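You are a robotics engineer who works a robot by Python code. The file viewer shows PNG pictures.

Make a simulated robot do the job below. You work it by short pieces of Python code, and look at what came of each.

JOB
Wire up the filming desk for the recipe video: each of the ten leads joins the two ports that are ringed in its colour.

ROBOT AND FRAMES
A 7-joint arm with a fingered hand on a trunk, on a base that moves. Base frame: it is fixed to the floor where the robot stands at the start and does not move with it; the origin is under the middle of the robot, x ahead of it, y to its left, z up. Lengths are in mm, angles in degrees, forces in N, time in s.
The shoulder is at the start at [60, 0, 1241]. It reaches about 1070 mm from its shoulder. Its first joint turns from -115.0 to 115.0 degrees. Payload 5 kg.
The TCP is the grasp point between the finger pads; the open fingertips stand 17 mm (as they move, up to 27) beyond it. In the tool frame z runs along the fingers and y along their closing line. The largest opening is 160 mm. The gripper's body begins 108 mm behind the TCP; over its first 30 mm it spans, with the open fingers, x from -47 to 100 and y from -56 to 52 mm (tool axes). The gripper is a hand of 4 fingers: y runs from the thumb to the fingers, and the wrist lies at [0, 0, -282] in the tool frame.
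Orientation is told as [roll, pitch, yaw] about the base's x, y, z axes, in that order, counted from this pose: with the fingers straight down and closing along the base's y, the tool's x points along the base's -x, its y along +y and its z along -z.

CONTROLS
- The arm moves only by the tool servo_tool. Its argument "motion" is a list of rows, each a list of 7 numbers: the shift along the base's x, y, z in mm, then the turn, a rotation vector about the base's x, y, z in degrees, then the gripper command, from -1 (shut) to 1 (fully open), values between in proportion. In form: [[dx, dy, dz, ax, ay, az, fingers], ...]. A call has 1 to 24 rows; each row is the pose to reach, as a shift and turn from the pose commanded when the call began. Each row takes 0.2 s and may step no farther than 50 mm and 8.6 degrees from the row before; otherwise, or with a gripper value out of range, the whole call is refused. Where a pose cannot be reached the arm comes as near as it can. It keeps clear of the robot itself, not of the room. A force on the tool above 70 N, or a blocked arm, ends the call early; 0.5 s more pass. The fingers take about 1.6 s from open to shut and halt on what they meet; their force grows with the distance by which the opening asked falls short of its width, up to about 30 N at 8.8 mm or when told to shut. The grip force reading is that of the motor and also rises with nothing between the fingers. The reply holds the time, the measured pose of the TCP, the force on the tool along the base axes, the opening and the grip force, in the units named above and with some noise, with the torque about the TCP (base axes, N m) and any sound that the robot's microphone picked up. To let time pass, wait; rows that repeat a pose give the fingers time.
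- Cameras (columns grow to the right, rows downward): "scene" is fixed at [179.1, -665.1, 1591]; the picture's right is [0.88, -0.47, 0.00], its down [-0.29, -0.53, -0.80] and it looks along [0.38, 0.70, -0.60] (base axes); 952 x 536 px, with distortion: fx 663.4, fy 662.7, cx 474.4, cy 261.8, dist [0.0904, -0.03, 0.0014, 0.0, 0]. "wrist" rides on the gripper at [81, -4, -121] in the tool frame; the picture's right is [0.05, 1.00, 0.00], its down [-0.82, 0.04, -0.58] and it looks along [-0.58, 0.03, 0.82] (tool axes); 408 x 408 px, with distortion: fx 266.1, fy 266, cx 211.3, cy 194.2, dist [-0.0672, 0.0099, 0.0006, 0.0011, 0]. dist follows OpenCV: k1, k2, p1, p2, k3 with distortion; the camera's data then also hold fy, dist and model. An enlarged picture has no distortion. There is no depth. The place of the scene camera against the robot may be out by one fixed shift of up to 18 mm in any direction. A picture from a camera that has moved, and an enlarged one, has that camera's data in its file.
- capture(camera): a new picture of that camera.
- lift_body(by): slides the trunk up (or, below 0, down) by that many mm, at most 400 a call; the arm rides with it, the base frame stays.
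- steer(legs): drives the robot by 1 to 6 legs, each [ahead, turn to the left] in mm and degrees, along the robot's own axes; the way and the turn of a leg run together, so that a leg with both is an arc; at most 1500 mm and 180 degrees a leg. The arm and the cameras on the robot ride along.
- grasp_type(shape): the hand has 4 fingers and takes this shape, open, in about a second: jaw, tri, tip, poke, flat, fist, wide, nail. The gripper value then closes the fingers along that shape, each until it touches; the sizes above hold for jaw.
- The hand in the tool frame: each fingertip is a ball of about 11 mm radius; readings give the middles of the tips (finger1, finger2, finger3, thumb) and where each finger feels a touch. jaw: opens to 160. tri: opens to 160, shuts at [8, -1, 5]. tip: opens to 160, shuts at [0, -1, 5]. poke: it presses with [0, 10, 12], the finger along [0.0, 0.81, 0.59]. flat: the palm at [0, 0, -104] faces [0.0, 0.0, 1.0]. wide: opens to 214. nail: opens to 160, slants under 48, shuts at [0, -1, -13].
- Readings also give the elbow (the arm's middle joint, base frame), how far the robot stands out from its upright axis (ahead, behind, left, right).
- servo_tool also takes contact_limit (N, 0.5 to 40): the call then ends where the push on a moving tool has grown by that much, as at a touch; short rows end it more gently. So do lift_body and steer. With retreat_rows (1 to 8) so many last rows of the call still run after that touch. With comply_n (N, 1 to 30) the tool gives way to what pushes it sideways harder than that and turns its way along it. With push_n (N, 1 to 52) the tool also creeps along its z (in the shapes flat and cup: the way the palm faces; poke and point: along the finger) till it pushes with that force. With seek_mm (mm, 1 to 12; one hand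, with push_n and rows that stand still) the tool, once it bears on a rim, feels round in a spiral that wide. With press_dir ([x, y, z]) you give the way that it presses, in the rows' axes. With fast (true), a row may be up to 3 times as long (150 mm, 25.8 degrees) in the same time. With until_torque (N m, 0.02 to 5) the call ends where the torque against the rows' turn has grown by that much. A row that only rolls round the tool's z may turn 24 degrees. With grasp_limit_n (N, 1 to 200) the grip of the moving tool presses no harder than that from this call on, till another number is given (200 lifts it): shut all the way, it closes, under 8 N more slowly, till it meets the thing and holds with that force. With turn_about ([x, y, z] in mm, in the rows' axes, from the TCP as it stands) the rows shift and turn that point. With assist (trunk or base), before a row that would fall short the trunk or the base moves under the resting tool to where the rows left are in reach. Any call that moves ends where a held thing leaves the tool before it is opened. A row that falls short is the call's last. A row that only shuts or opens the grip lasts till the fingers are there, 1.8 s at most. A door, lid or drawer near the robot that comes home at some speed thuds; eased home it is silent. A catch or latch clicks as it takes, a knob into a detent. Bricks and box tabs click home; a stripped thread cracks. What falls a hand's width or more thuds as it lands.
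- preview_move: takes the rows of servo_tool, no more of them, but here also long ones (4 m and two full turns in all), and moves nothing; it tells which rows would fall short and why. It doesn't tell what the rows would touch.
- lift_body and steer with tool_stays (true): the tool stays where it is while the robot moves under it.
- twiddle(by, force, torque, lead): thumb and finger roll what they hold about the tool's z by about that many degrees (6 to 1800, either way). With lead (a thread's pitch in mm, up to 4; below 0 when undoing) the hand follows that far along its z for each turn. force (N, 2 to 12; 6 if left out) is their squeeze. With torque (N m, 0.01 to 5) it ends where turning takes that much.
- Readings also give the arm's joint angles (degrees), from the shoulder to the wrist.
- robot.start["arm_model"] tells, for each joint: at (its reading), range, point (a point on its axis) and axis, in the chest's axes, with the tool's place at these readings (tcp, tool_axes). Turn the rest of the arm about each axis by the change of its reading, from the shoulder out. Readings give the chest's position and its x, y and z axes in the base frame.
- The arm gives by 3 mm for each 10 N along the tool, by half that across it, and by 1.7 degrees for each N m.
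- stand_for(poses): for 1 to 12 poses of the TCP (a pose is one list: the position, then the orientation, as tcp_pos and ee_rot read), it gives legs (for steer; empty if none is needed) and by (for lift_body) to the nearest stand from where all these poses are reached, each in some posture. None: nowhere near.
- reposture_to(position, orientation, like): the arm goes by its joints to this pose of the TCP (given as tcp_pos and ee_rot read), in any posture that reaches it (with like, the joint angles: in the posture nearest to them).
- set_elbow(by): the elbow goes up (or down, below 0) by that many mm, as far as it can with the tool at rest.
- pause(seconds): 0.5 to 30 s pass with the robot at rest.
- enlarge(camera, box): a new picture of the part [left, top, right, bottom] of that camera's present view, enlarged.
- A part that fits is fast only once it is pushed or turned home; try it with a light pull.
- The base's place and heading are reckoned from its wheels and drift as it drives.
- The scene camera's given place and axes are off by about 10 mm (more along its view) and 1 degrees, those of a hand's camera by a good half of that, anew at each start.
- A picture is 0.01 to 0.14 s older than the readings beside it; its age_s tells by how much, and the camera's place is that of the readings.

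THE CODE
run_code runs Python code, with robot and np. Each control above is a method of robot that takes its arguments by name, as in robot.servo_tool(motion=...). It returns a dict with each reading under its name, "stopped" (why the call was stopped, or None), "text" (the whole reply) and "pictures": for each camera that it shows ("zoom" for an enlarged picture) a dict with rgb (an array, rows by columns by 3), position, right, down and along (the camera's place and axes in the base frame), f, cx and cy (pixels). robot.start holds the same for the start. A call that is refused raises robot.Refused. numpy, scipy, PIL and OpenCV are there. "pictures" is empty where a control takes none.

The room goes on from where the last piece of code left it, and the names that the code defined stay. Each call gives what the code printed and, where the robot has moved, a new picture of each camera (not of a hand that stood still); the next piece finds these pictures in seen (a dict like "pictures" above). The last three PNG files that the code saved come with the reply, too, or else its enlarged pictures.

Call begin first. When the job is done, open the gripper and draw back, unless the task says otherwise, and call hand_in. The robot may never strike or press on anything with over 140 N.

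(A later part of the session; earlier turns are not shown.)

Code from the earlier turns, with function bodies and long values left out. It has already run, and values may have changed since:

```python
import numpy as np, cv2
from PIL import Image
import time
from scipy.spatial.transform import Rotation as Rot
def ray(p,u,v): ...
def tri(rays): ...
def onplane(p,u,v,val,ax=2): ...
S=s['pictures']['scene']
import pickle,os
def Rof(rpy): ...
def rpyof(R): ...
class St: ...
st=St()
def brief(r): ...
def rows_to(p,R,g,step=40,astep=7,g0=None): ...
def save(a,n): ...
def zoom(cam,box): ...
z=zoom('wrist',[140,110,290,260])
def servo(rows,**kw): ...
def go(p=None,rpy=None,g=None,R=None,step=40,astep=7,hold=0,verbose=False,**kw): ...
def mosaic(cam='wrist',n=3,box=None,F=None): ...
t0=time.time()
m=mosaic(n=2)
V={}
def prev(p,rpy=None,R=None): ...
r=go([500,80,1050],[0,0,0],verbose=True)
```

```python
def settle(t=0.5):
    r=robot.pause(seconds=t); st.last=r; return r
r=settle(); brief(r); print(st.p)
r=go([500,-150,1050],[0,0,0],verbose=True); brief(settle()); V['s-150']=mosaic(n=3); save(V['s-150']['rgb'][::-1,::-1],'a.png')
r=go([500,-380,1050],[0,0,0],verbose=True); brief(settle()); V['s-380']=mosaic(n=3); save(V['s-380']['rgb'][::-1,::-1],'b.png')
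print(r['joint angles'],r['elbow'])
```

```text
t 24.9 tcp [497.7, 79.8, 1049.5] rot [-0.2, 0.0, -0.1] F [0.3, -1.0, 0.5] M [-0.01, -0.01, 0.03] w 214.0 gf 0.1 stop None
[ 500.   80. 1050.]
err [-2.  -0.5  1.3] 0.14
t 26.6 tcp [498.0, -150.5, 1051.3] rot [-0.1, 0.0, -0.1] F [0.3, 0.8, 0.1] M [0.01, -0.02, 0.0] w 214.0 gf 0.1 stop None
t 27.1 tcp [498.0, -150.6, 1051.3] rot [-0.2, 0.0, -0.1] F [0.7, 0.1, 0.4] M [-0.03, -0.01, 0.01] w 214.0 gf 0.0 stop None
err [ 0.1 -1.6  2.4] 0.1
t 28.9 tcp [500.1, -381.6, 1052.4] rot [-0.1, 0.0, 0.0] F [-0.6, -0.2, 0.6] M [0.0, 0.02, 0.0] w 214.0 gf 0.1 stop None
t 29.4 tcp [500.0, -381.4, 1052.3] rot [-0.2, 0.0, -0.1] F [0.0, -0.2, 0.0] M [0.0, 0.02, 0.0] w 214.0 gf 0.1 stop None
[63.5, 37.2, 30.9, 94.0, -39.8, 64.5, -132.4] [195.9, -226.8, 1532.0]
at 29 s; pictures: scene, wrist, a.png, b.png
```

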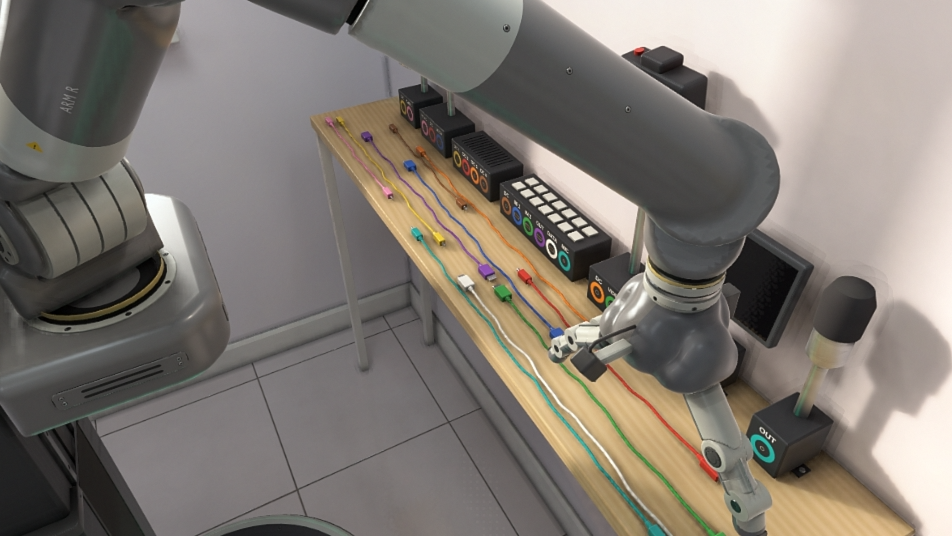

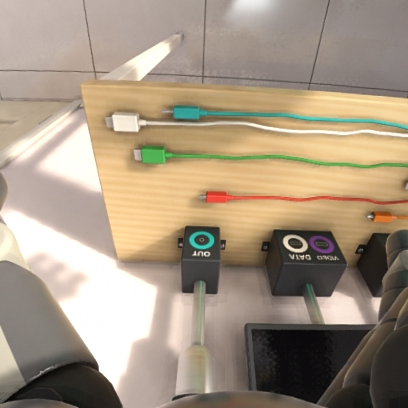

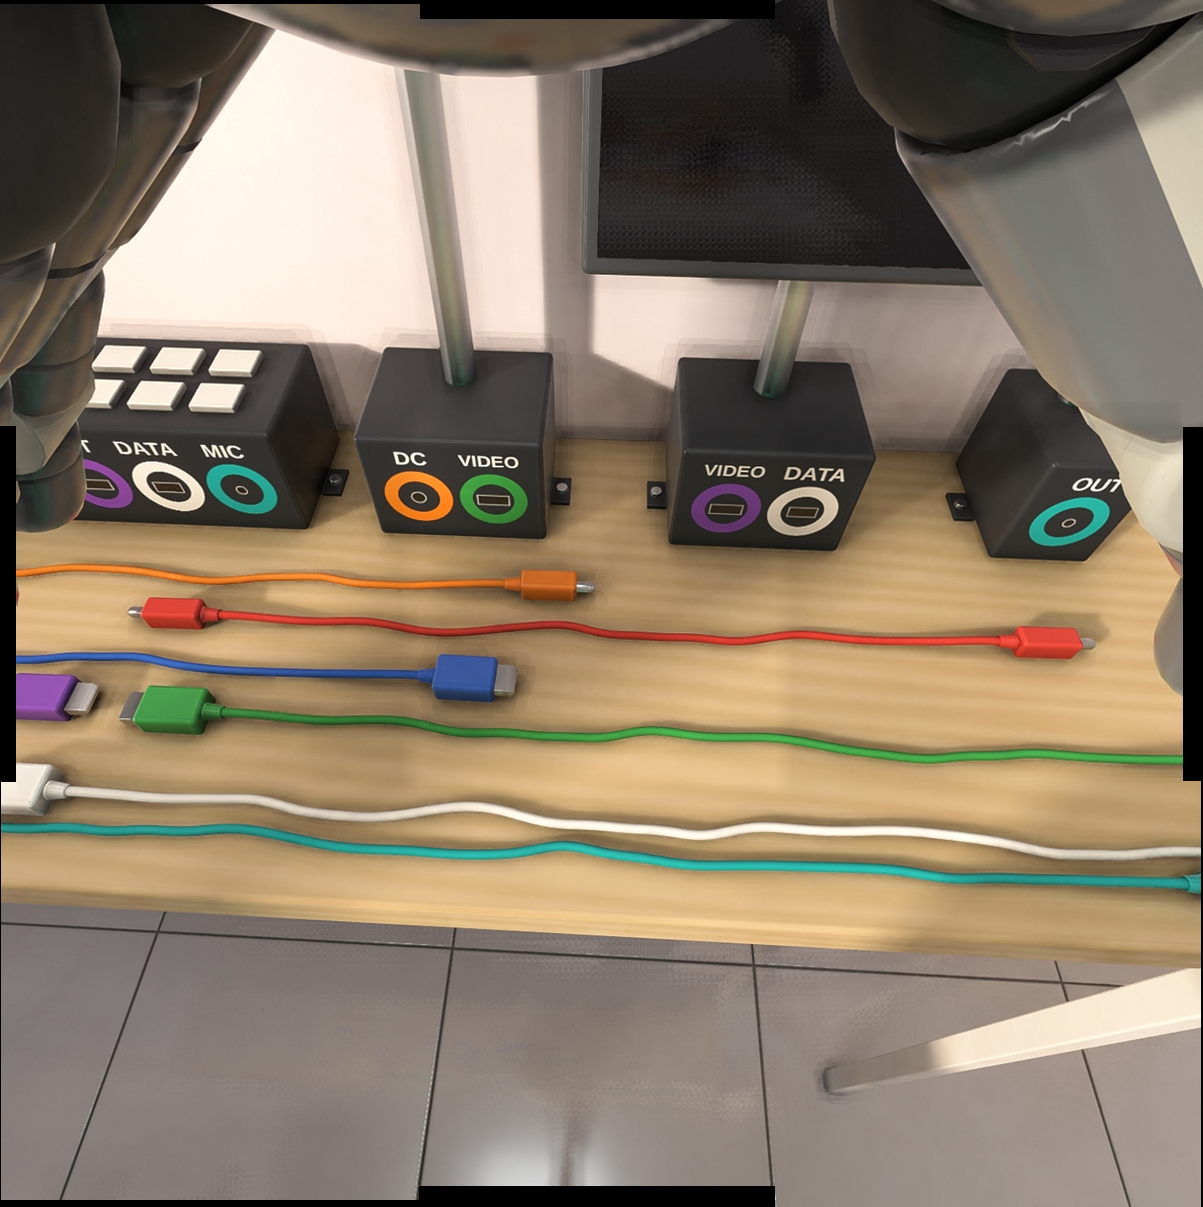

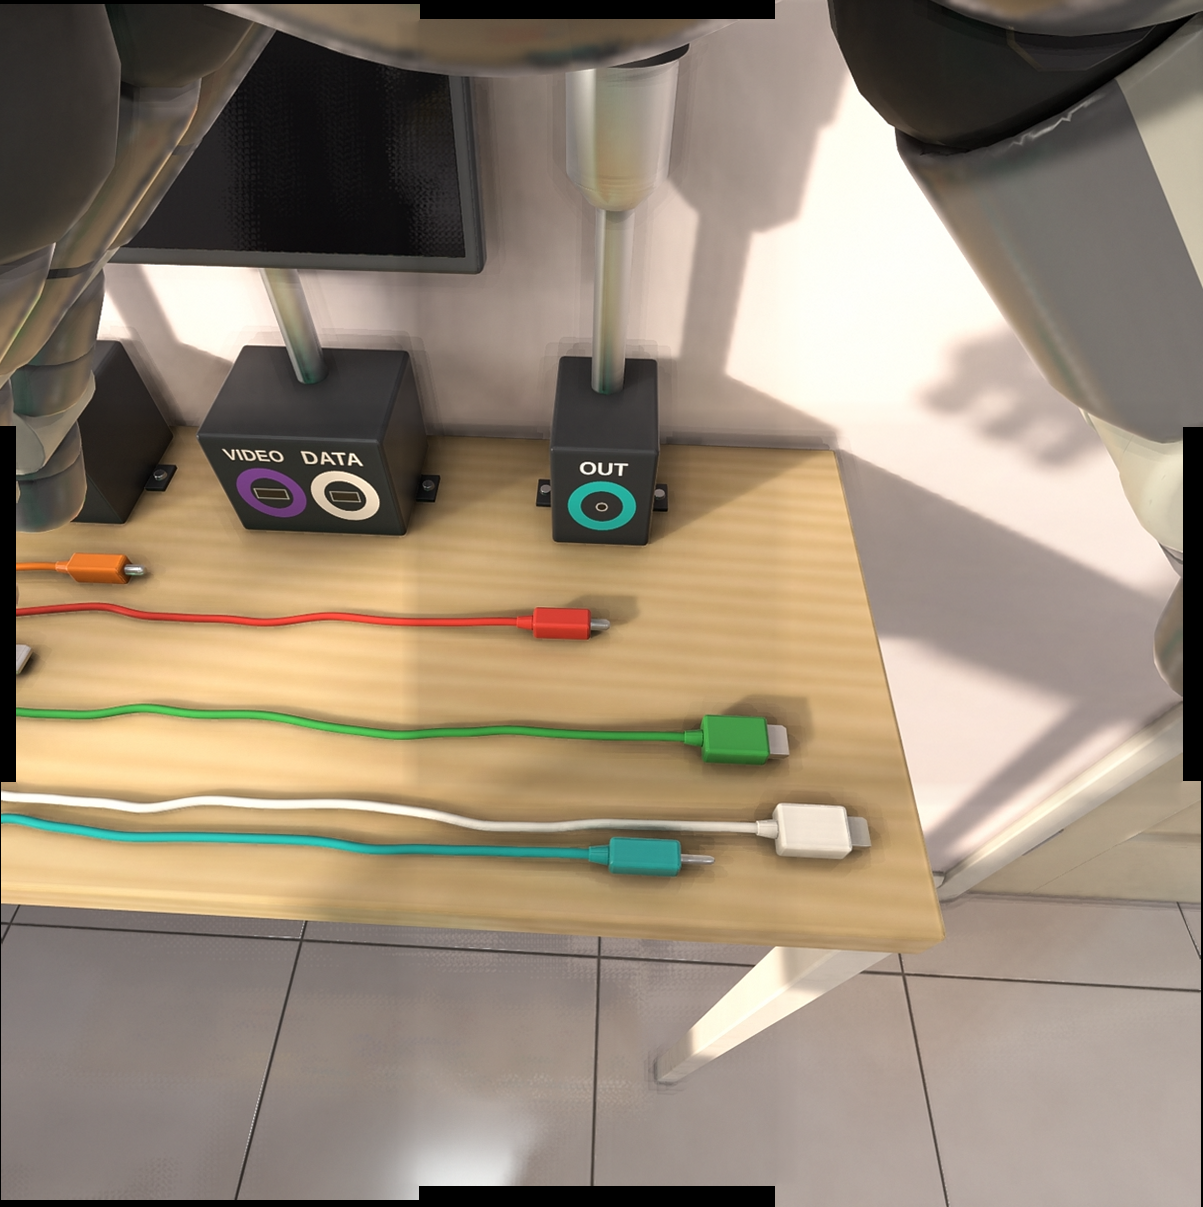

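```python
def flip(m):
    m=dict(m); h,w=m['rgb'].shape[:2]
    m['rgb']=np.ascontiguousarray(m['rgb'][::-1,::-1]); m['right']=-np.array(m['right']); m['down']=-np.array(m['down']); m['cx']=w-1-m['cx']; m['cy']=h-1-m['cy']; m['flipped']=True
    return m
for k in V: V[k]=flip(V[k])
def mos(n=3,box=None,F=None,cam='wrist'):
    m=mosaic(cam,n,box,F); return flip(m) if cam=='wrist' else m
print(tri([ray(V['s300'],757,520),ray(V['s80'],315,498)]))
print(tri([ray(V['s300'],629,551),ray(V['s80'],219,529)]))
print(tri([ray(V['s-150'],1069,523),ray(V['s-380'],601,507)]))
print(tri([ray(V['s560'],873,522),ray(V['s300'],354,505)]))
print(tri([ray(V['s300'],631,872),ray(V['s80'],80,833)]))
r=go([500,150,1060],[0,0,0]); 
poses={'c1':([540,200,1020],[0,-25,0]),'c2':([540,120,1020],[0,-10,35]),'c3':([560,100,1020],[0,0,75]),'c4':([540,300,1020],[0,-10,-35]),'c5':([560,330,1020],[0,0,-75]),'c6':([540,260,1050],[20,-5,0]),'c7':([540,160,1050],[-20,-5,0]),'c8':([600,200,1000],[0,-15,0])}
for k,(p,o) in poses.items():
    print(k,prev(p,o)['text'].split('\n')[0])
```

```text
(array([675. , 221. , 909.6]), [np.float64(2.3504771943247182), np.float64(2.3504771943246956)])
(array([676.9, 282.7, 881.4]), [np.float64(2.600472432592144), np.float64(2.600472432592094)])
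(array([ 681.1, -385.1,  908.1]), [np.float64(1.2271226742735786), np.float64(1.2271226742737777)])
(array([672.6, 422.4, 909.3]), [np.float64(0.07607714995228784), np.float64(0.07607714995215743)])
(array([506.8, 280.5, 885.2]), [np.float64(2.456410329355701), np.float64(2.4564103293556414)])
err [0.3 2.7 0.1] 0.28
t 32.7 tcp [500.3, 152.7, 1060.1] rot [-0.2, 0.2, 0.0] F [0.1, -0.3, -0.1] M [-0.01, -0.01, 0.0] w 214.0 gf 0.0 stop None
c1 every row is in reach
c2 every row is in reach
c3 every row is in reach
c4 every row is in reach
c5 every row is in reach
c6 every row is in reach
c7 every row is in reach
c8 every row is in reach
at 33 s; pictures: scene, wrist
```

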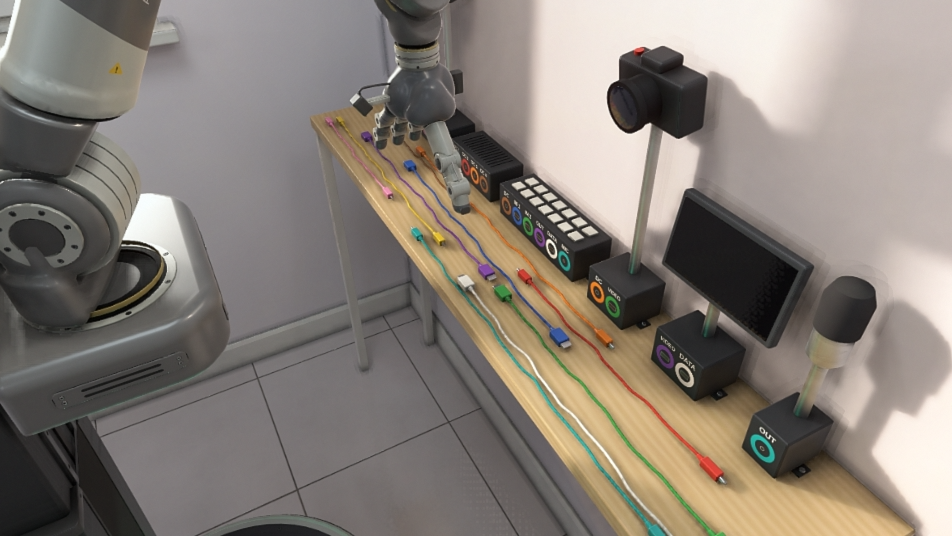

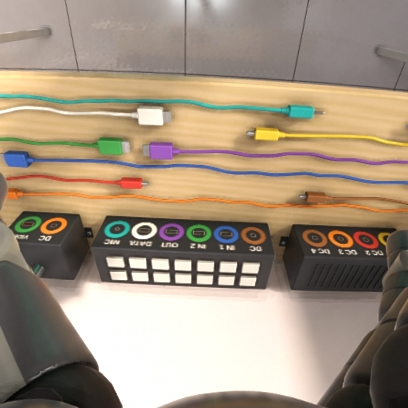

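```python
for k in ['c1','c2','c3','c7','c6','c4','c5','c8']:
    p,o=poses[k]; r=go(p,o); r=settle(); V[k]=mos(3); print(k,r['tcp_pos'],r['ee_rot'],r['joint angles'])
def sheet(ims,w=600,cols=2):
    ims=[cv2.resize(i,(w,int(w*i.shape[0]/i.shape[1])),interpolation=cv2.INTER_AREA) for i in ims]
    h=max(i.shape[0] for i in ims); rows=(len(ims)+cols-1)//cols
    out=np.zeros((rows*h,cols*w,3),np.uint8)
    for n,i in enumerate(ims): out[(n//cols)*h:(n//cols)*h+i.shape[0],(n%cols)*w:(n%cols+1)*w]=i
    return out
save(sheet([V['c%d'%i]['rgb'] for i in range(1,9)],400,4),'a.png')
pickle.dump(V,open('V.pkl','wb'))
```

```text
c1 [540.5, 200.3, 1020.7] [0.1, -24.7, -0.2] [-9.7, 21.7, 21.3, 127.7, -71.6, 24.5, -8.0]
c2 [540.3, 119.6, 1019.9] [0.2, -10.0, 35.2] [30.9, 31.1, 50.1, 120.9, -46.7, 39.2, -92.4]
c3 [560.5, 101.2, 1020.0] [0.4, 0.0, 75.1] [30.0, 39.8, 52.7, 109.6, -56.4, 60.2, -138.1]
c7 [539.5, 160.7, 1050.7] [-20.1, -5.1, -0.2] [-2.1, 32.5, 34.1, 106.6, -63.2, 72.7, -49.8]
c6 [539.7, 260.2, 1050.0] [20.1, -5.0, 0.0] [26.2, 37.3, 57.2, 114.1, -35.7, 38.4, -58.9]
c4 [540.3, 300.4, 1019.6] [0.1, -10.0, -34.8] [-15.1, 35.4, 27.7, 102.3, -49.8, 55.9, -7.7]
c5 [560.8, 330.0, 1020.3] [-0.2, -0.1, -74.9] [-15.1, 40.8, 25.7, 91.1, -37.6, 62.1, 16.2]
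err [-2.5  0.9 -0.4] 0.32
t 51.2 tcp [597.5, 200.9, 999.6] rot [0.2, -15.2, 0.1] F [0.3, 0.6, 1.3] M [-0.02, -0.02, 0.01] w 214.0 gf 0.0 stop None
c8 [597.5, 200.8, 999.9] [0.3, -15.2, -0.2] [3.3, 34.7, 32.6, 111.0, -56.9, 37.9, -38.4]
at 52 s; pictures: scene, wrist, a.png
```

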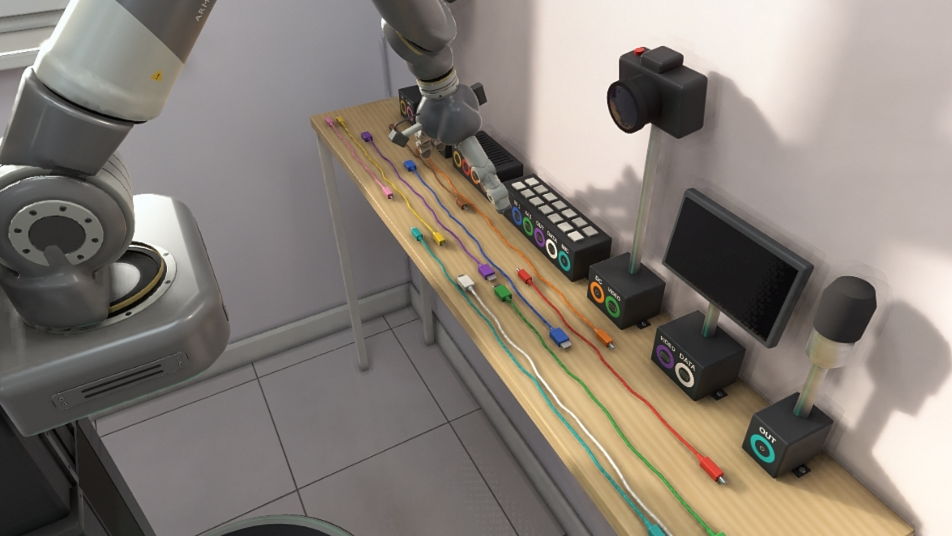

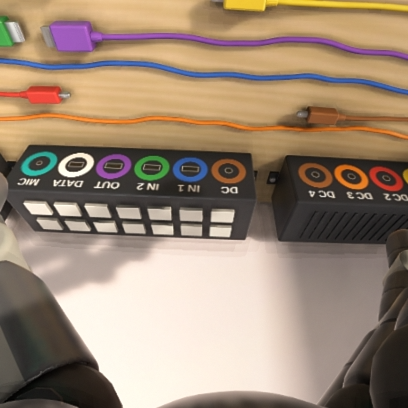

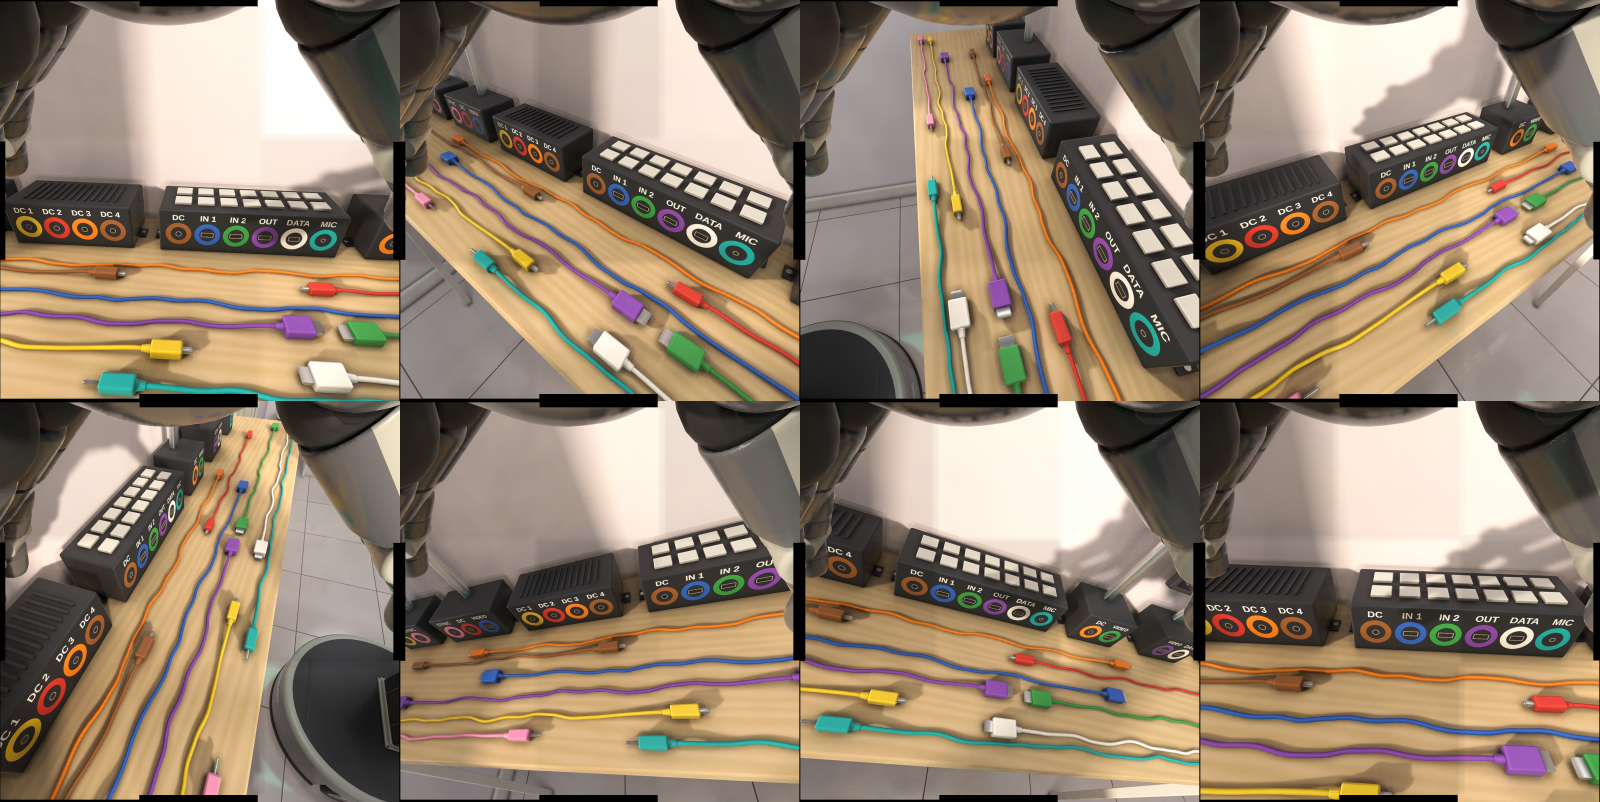

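```python
from scipy.optimize import least_squares
from scipy import ndimage as ndi
def proj(p,X):
    X=np.asarray(X,float); d=X-np.array(p['position']); z=d@np.array(p['along'])
    return np.stack([p['cx']+p['f']*(d@np.array(p['right']))/z,p['cy']+p['f']*(d@np.array(p['down']))/z],-1)
def rect(p,o,ex,ey,hw,hh,res=0.25):
    a=np.arange(-hw,hw+1e-6,res); b=np.arange(-hh,hh+1e-6,res)
    X=np.array(o,float)+a[None,:,None]*np.array(ex,float)+b[:,None,None]*np.array(ey,float)
    uv=proj(p,X).astype(np.float32)
    return cv2.remap(p['rgb'],uv[...,0],uv[...,1],cv2.INTER_CUBIC,borderMode=cv2.BORDER_CONSTANT)
init={'s560':{'L_yellow':(304,498),'L_pink':(380,502),'A_pink':(546,509),'A_red':(623,512),'A_blue':(699,515)},
's300':{'P_yellow':(354,505),'P_red':(429,508),'P_orange':(504,511),'P_brown':(580,514)},
's80':{'S_brown':(315,498),'S_blue':(390,501),'S_green':(464,503),'S_purple':(540,506),'S_white':(616,509),'S_teal':(691,511)},
's-150':{'B_orange':(418,497),'B_green':(493,499),'M_purple':(726,509),'M_white':(802,512)},'s-380':{'X_teal':(601,507)}}
PORT={n:onplane(V[k],*uv,676,0) for k,d in init.items() for n,uv in d.items()}
for n in PORT: print(n,PORT[n])
save(np.vstack([rect(V['c8'],[676,170,909],[0,-1,0],[0,0,-1],150,45),rect(V['c2'],[676,170,909],[0,-1,0],[0,0,-1],150,45)]),'a.png')
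```

```text
L_yellow [676.  706.5 906.9]
L_pink [676.  667.8 906.2]
A_pink [676.  583.6 906. ]
A_red [676.  544.9 906. ]
A_blue [676.  506.9 906.1]
P_yellow [676.  424.1 905.8]
P_red [676.  385.6 905.5]
P_orange [676.  347.4 905.3]
P_brown [676.  308.9 905.1]
S_brown [676.  220.6 912. ]
S_blue [676.  182.4 911.7]
S_green [676.  144.9 912.2]
S_purple [676.  106.7 912. ]
S_white [676.   68.8 911.8]
S_teal [676.   31.6 912.2]
B_orange [676.  -61.7 912.6]
B_green [676.  -99.4 913.2]
M_purple [ 676.  -214.9  912.3]
M_white [ 676.  -252.1  912.1]
X_teal [ 676.  -385.1  914.9]
at 52 s; pictures: a.png
```

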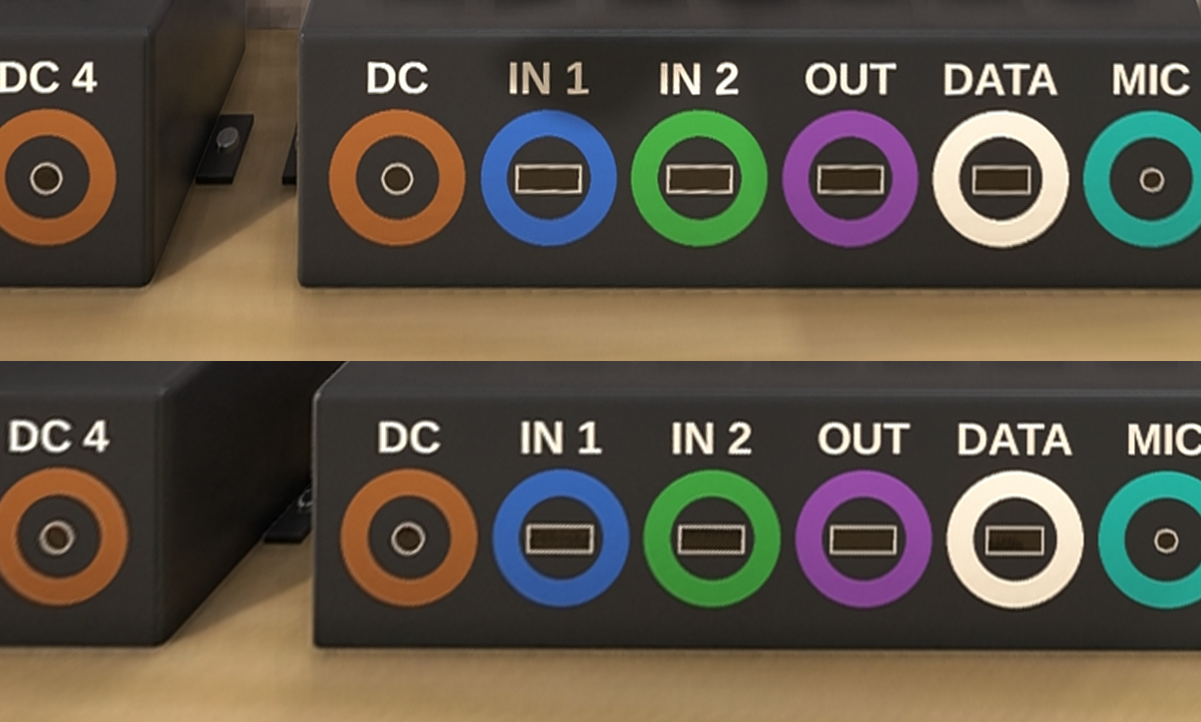

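```python
RO,RI=17.0,10.6
def find_ring(p,P,search=11,res=0.25,minfrac=0.7,ey=(0,-1,0)):
    ey=np.array(ey,float)
    hw=RO+search+3
    if (np.array(P)-p['position'])@p['along']<30: return None
    im=rect(p,P,ey,[0,0,-1],hw,hw,res).astype(np.float32)
    g=im.max(2); n=g.shape[0]
    k=int((RO+2)/res); yy,xx=np.mgrid[-k:k+1,-k:k+1]*res; rr=np.hypot(xx,yy)
    T=((rr<RO)&(rr>RI)).astype(np.float32)
    c=cv2.matchTemplate(g,T,cv2.TM_CCOEFF_NORMED); _,mx,_,loc=cv2.minMaxLoc(c)
    if mx<0.45: return None
    c0=np.array(loc,float)+k
    gs=cv2.GaussianBlur(g,(0,0),1.0)
    for it in range(2):
        pts=[];th=np.linspace(0,2*np.pi,120,endpoint=False)
        for R_,sg in ((RO,-1),(RI,1)):
            rs=np.arange(R_-1.6,R_+1.6,0.05)
            xs=c0[0]+np.outer(np.cos(th),rs)/res; ys=c0[1]+np.outer(np.sin(th),rs)/res
            pr=ndi.map_coordinates(gs,[ys,xs],order=3,mode='nearest')
            d=np.gradient(pr,axis=1)*sg; j=d.argmax(1); ok=(j>2)&(j<len(rs)-3)&(d.max(1)>0.6)
            for i in np.where(ok)[0]: pts.append((xs[i,j[i]],ys[i,j[i]],0 if sg<0 else 1))
        pts=np.array(pts)
        if len(pts)<240*minfrac: return None
        def f(q):
            dx=pts[:,0]-q[0];dy=pts[:,1]-q[1]
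            return np.hypot(dx*(1+q[4])+q[5]*dy,dy*(1-q[4])+q[5]*dx)*res-np.where(pts[:,2]==0,q[2],q[3])
        sol=least_squares(f,[c0[0],c0[1],RO,RI,0,0],loss='cauchy',f_scale=0.1); c0=sol.x[:2]
    inl=(np.abs(sol.fun)<0.25).sum()/240
    if inl<minfrac: return None
    X=np.array(P,float)+ey*(c0[0]*res-hw)+np.array([0,0,-1.])*(c0[1]*res-hw)
    return dict(X=X,uv=proj(p,X),ro=sol.x[2],ri=sol.x[3],inl=inl,score=mx)
obs=[]
for k,p in V.items():
    got=[]
    for n,P in PORT.items():
        uv=proj(p,P)
        if not(30<uv[0]<1170 and 30<uv[1]<1170): continue
        d=P-p['position']
        if d[0]/np.linalg.norm(d)<0.35: continue
        o=find_ring(p,P)
        if o: obs.append((k,n,o)); got.append(n)
    print(k,got)
names=list(PORT); views=list(V)
def corr(p,c,e=np.zeros(6)):
    A=np.array([p['right'],p['down'],p['along']]).T
    if p.get('flipped'): A=A@np.diag([-1,-1,1])
    U,_,Vt=np.linalg.svd(A); A=U@Vt
    pos=np.array(p['position'])+A@c[:3]+e[:3]; A=Rot.from_rotvec(e[3:],degrees=True).as_matrix()@A@Rot.from_rotvec(c[3:6],degrees=True).as_matrix()
    if p.get('flipped'): A=A@np.diag([-1,-1,1])
    q=dict(p); q.update(position=pos,right=A[:,0],down=A[:,1],along=A[:,2]); 
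    if len(c)>6: q['f']=p['f']*(1+c[6]/100)
    return q
def res_(x,sp=0.3,sa=0.08):
    c=x[:7]; P=x[7:7+60].reshape(20,3); E=x[67:].reshape(-1,6)
    Q={k:corr(V[k],c,E[i]) for i,k in enumerate(views)}
    out=[(proj(Q[k],P[names.index(n)])-o['uv'])/0.3 for k,n,o in obs]
    return np.concatenate(out+[(E[:,:3]/sp).ravel(),(E[:,3:]/sa).ravel(),[c[6]/1.0],(P[:,0]-676)/20])
x0=np.concatenate([np.zeros(7),np.array([PORT[n] for n in names]).ravel(),np.zeros(6*len(views))])
sol=least_squares(res_,x0,loss='soft_l1')
np.set_printoptions(precision=2)
print('c',sol.x[:7]); print('pix rms',np.std(sol.fun[:2*len(obs)])*0.3)
for i,n in enumerate(names): print(n,sol.x[7+3*i:10+3*i],sum(o[1]==n for o in obs))
for i,k in enumerate(views): print(k,sol.x[67+6*i:73+6*i])
```

```text
s560 ['L_yellow', 'L_pink', 'A_pink', 'A_red', 'A_blue', 'P_yellow', 'P_red', 'P_orange', 'P_brown']
s300 ['A_red', 'A_blue', 'P_yellow', 'P_red', 'P_orange', 'P_brown', 'S_brown', 'S_blue', 'S_green', 'S_purple', 'S_white']
s80 ['P_brown', 'S_brown', 'S_blue', 'S_green', 'S_purple', 'S_white', 'S_teal', 'B_orange', 'B_green']
s-150 ['S_white', 'S_teal', 'B_orange', 'B_green', 'M_purple', 'M_white', 'X_teal']
s-380 ['M_purple', 'M_white', 'X_teal']
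c1 ['P_yellow', 'P_red', 'P_orange', 'P_brown', 'S_brown', 'S_blue', 'S_green', 'S_purple', 'S_white', 'S_teal']
c2 ['A_pink', 'A_red', 'A_blue', 'P_yellow', 'P_red', 'P_orange', 'P_brown', 'S_brown', 'S_blue', 'S_green', 'S_purple', 'S_white', 'S_teal']
c3 ['S_brown', 'S_blue', 'S_green', 'S_purple', 'S_white', 'S_teal']
c7 ['P_brown', 'S_brown', 'S_blue', 'S_green', 'S_purple', 'S_white', 'S_teal', 'B_orange', 'B_green', 'M_purple', 'M_white']
c6 ['L_pink', 'A_pink', 'A_red', 'A_blue', 'P_yellow', 'P_red', 'P_orange', 'P_brown', 'S_brown', 'S_blue', 'S_green', 'S_purple']
c4 ['P_yellow', 'P_red', 'P_orange', 'P_brown', 'S_brown', 'S_blue', 'S_green', 'S_purple', 'S_white', 'S_teal', 'B_orange', 'B_green']
c5 ['P_yellow', 'P_red', 'P_orange', 'P_brown', 'S_brown', 'S_blue', 'S_green']
c8 ['P_red', 'P_orange', 'P_brown', 'S_brown', 'S_blue', 'S_green', 'S_purple', 'S_white', 'S_teal']
c [-2.19  4.19 -0.72  0.02  0.2  -0.51 -0.09]
pix rms 0.056453561053193296
L_yellow [676.  705.1 910.6] 1
L_pink [674.87 666.17 912.15] 2
A_pink [675.68 583.05 912.18] 3
A_red [676.06 544.99 912.17] 4
A_blue [676.43 506.98 912.17] 4
P_yellow [677.27 421.92 912.18] 7
P_red [677.66 383.93 912.17] 8
P_orange [678.05 345.85 912.16] 8
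P_brown [678.47 307.88 912.13] 10
S_brown [679.32 219.81 912.17] 10
S_blue [679.69 181.63 912.18] 10
S_green [680.05 143.64 912.21] 10
S_purple [680.42 105.55 912.22] 9
S_white [680.79  67.5  912.22] 9
S_teal [681.16  29.5  912.23] 8
B_orange [681.94 -61.51 912.35] 4
B_green [682.25 -99.5  912.41] 4
M_purple [ 683.26 -216.18  912.54] 3
M_white [ 683.63 -254.15  912.52] 3
X_teal [ 685.41 -385.16  911.98] 2
s560 [-0.01 -0.06 -0.1  -0.03  0.04  0.01]
s300 [ 0.06 -0.75  0.23 -0.02 -0.3   0.01]
s80 [-0.02 -1.12 -0.25  0.01  0.13 -0.04]
s-150 [-0.04 -0.19  0.15 -0.08 -0.03 -0.  ]
s-380 [-0.03  0.06 -0.    0.02  0.01  0.02]
c1 [ 0.7   0.33 -1.16 -0.    0.03  0.04]
c2 [ 0.1   0.22 -0.13 -0.02  0.01  0.03]
c3 [-0.19  0.04  0.06  0.04  0.04 -0.  ]
c7 [ 0.07  0.06  0.06  0.05 -0.04 -0.05]
c6 [-0.03 -0.12  0.15 -0.05 -0.03 -0.02]
c4 [-0.67  0.71  0.01  0.    0.15  0.07]
c5 [ 0.09 -0.07 -0.01 -0.01 -0.03 -0.03]
c8 [-0.04  0.14  0.15  0.04 -0.02 -0.03]
at 52 s; pictures: none, as the robot has not moved
```

```python
CAL=sol.x[:7].copy(); CAL[6]=0
PORT={n:sol.x[7+3*i:10+3*i].copy() for i,n in enumerate(names)}
PORT['L_yellow']=PORT['L_pink']+np.array([-0.37,38.05,0]); PORT['X_teal']=np.array([684.9,-385.16,912.4])
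VC={k:corr(V[k],sol.x[:7],sol.x[67+6*i:73+6*i]) for i,k in enumerate(views)}
# mount in tool frame
Ms=[]
for k in views:
    q=corr(V[k],CAL); R=Rof(V[k]['rot']); Ms.append((R.T@(q['position']-V[k]['tcp']),R.T@np.array([q['right'],q['down'],q['along']]).T))
CAMP=np.mean([m[0] for m in Ms],0); CAMR=Rot.from_matrix([m[1] for m in Ms]).mean().as_matrix()
print(CAMP,np.std([m[0] for m in Ms],0)); print(CAMR.round(4))
def crop(k,P,half=110,sc=3):
    p=VC[k] if isinstance(k,str) else k; u,v=proj(p,P).astype(int)
    im=cv2.getRectSubPix(p['rgb'],(2*half+1,2*half+1),(float(u),float(v))); return cv2.resize(im,None,fx=sc,fy=sc,interpolation=cv2.INTER_CUBIC),(u-half,v-half)
ims=[]
for z in (884,896):
    ims.append(np.hstack([rect(VC[k],[560,90,z],[0,-1,0],[-1,0,0],50,60,0.25) for k in ['s80','c2','c3','c8']]))
save(np.vstack(ims),'a.png')
```

```text
[  77.86   -6.01 -123.42] [0.91 0.89 0.86]
[[-0.06  0.82 -0.58]
 [-1.   -0.05  0.03]
 [-0.    0.58  0.82]]
at 52 s; pictures: a.png
```

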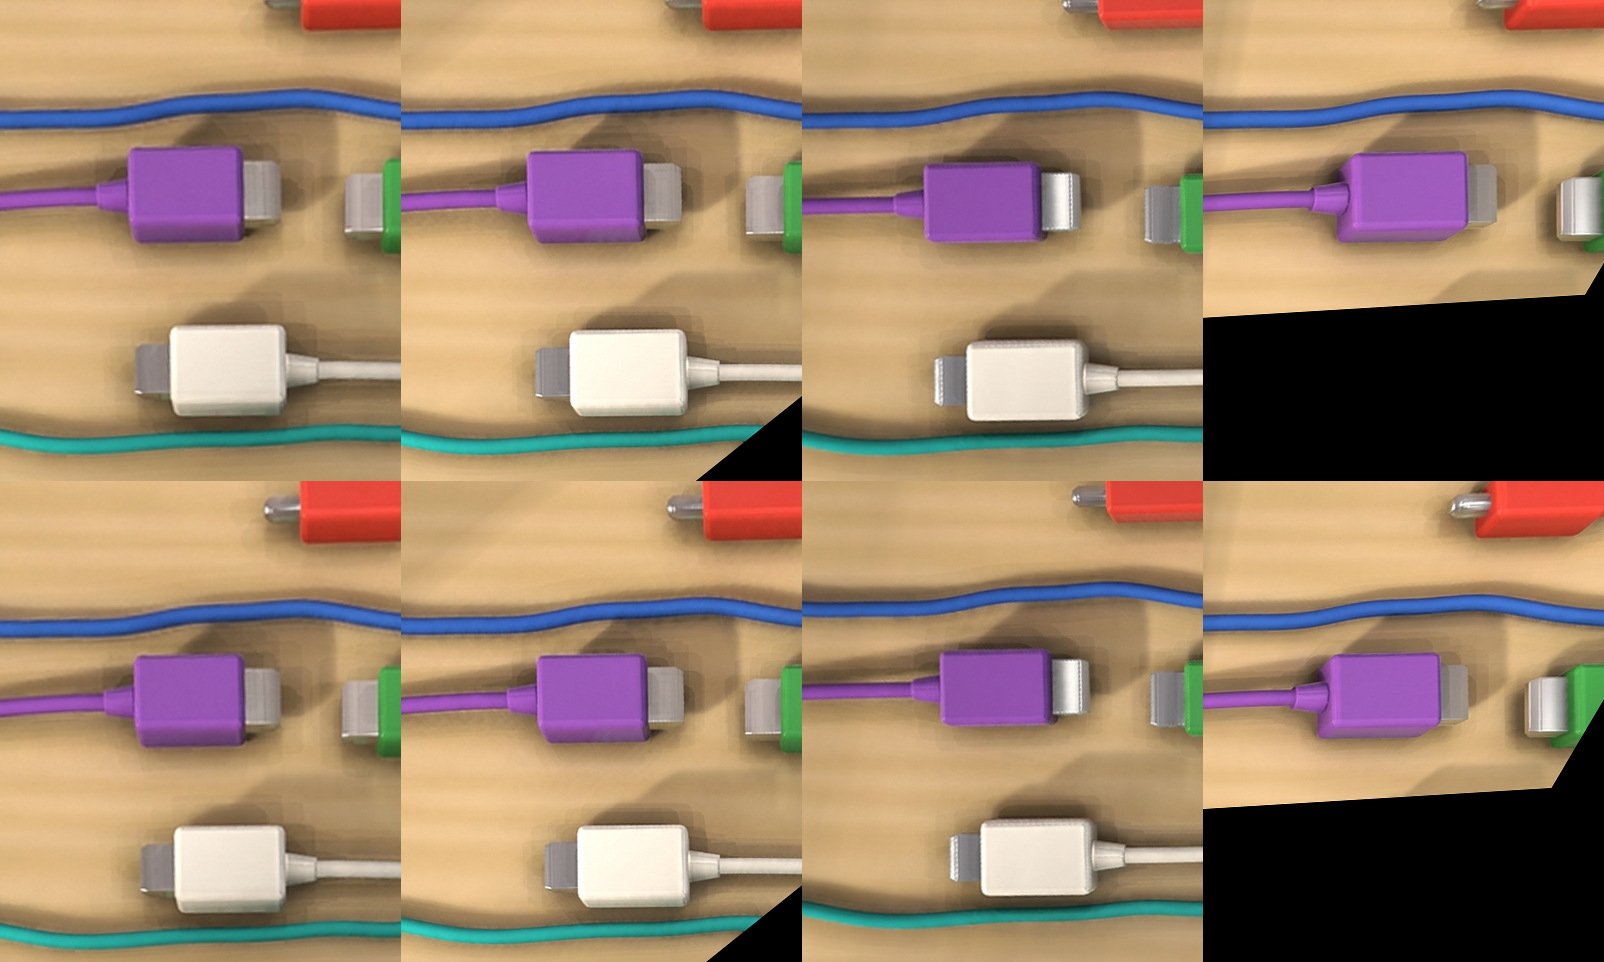

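```python
for k,m in zip(views,Ms): print(k,m[0],Rot.from_matrix(CAMR.T@m[1]).as_rotvec(degrees=True))
r=go([500,100,1150],[0,0,0])
r=robot.grasp_type(shape='tip')
Sx=-np.array(S['along']); Sz=np.array(S['down']); Rs=np.array([Sx,np.cross(Sz,Sx),Sz]).T
U,_,Vt=np.linalg.svd(Rs); Rs=U@Vt
print(rpyof(Rs)); Ps=np.array(S['position'])+620*np.array(S['along']); print(Ps)
print(prev(Ps,R=Rs)['text'])
```

```text
s560 [  78.29   -4.42 -123.17] [-0.01  0.14 -0.1 ]
s300 [  79.28   -6.47 -123.36] [-0.09  0.01  0.08]
s80 [  77.68   -5.77 -124.56] [0.06 0.1  0.06]
s-150 [  77.87   -5.99 -121.78] [-0.02 -0.26  0.04]
s-380 [  78.07   -6.09 -123.58] [-0.04 -0.1   0.  ]
c1 [  77.5    -6.65 -125.18] [ 0.12  0.06 -0.03]
c2 [  77.37   -5.43 -123.72] [-0.09  0.05  0.08]
c3 [  79.28   -6.55 -123.35] [ 0.09  0.08 -0.03]
c7 [  77.17   -7.15 -122.61] [-0.09 -0.1  -0.16]
c6 [  78.27   -4.06 -122.6 ] [ 0.05 -0.02  0.07]
c4 [  76.53   -6.41 -124.18] [0.02 0.15 0.08]
c5 [  78.72   -7.14 -123.62] [-0.02 -0.14  0.03]
c8 [  76.13   -5.97 -122.8 ] [ 0.02  0.03 -0.13]
[-0.   37.08 61.77]
[ 413.09 -229.3  1217.2 ]
every row is in reach
fingertips at the last pose, as now bent (base frame): [[297.0, -185.0, 1246.0], [331.0, -190.0, 1213.0], [319.0, -143.0, 1210.0], [495.0, -276.0, 1215.0]]
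at 54 s; pictures: scene, wrist
```

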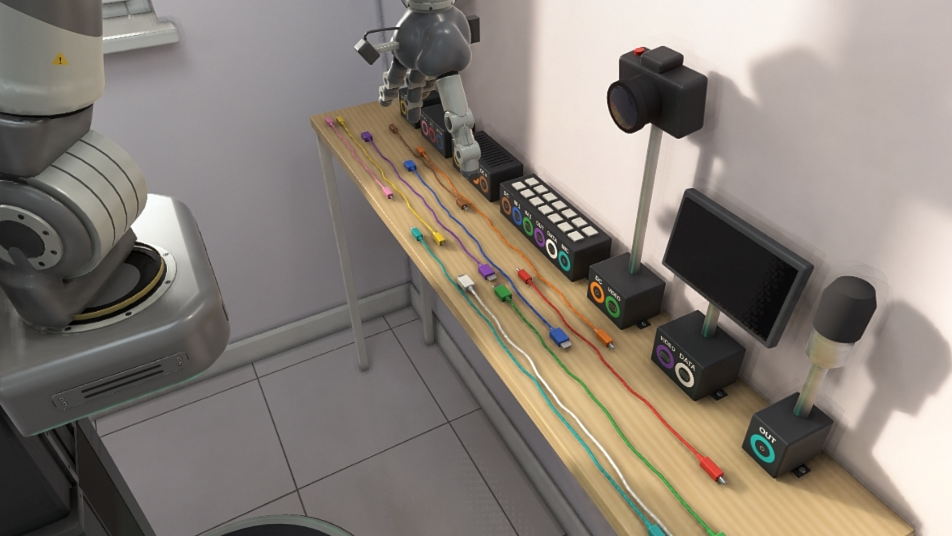

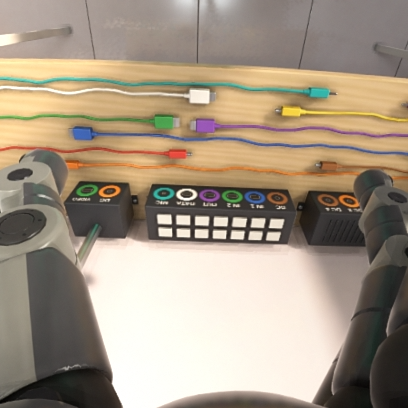

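```python
def gval(w): return float(np.clip(w/80.-1,-1,1))
def grip(w=None,g=None,n=2,**kw):
    g=gval(w) if g is None else g
    r=servo([[0,0,0,0,0,0,g]]*n,**kw); st.g=g; return r
r=go([430,-100,1217],[0,10,30],g=gval(60)); r=go(Ps,R=Rs); r=grip(18); r=settle(); print(r['text'])
H={}
H['tip18']=zoom('scene',[300,110,640,300]); save(H['tip18']['rgb'],'a.png')
H['tip18z']=zoom('scene',[395,205,555,295]); save(H['tip18z']['rgb'],'b.png')
```

```text
clock: 59.7
tcp_pos: [412.5, -227.8, 1215.6]
ee_rot: [0.3, 36.8, 61.8]
wrist_force: [0.7, -0.9, -0.5]
mean force: [-0.2, 0.1, -0.06]
moment: [0.02, -0.04, -0.03]
grip_width: 18.7
finger_force: 0.2
shape: tip
fingertips: [[29.8, 125.4, -16.2], [-0.4, 19.3, 5.6], [-29.5, 125.2, -15.3], [-0.1, -21.2, 3.9]]
joint angles: [49.8, 9.6, 42.8, 115.2, -69.2, 93.2, -169.9]
elbow: [138.5, -50.1, 1616.1]
trunk travel left (down, up): [-850.0, 140.0]
robot x, y, heading: [0.5, -2.0, 0.0]
stands out: [552.0, 302.0, 345.0, 345.0]
chest position: [0.5, 0.7, 1239.9]
chest axes: [[1.0, 0.0, 0.0], [0.0, 1.0, 0.0], [0.0, 0.0, 1.0]]
at 60 s; pictures: scene, wrist, a.png, b.png
```

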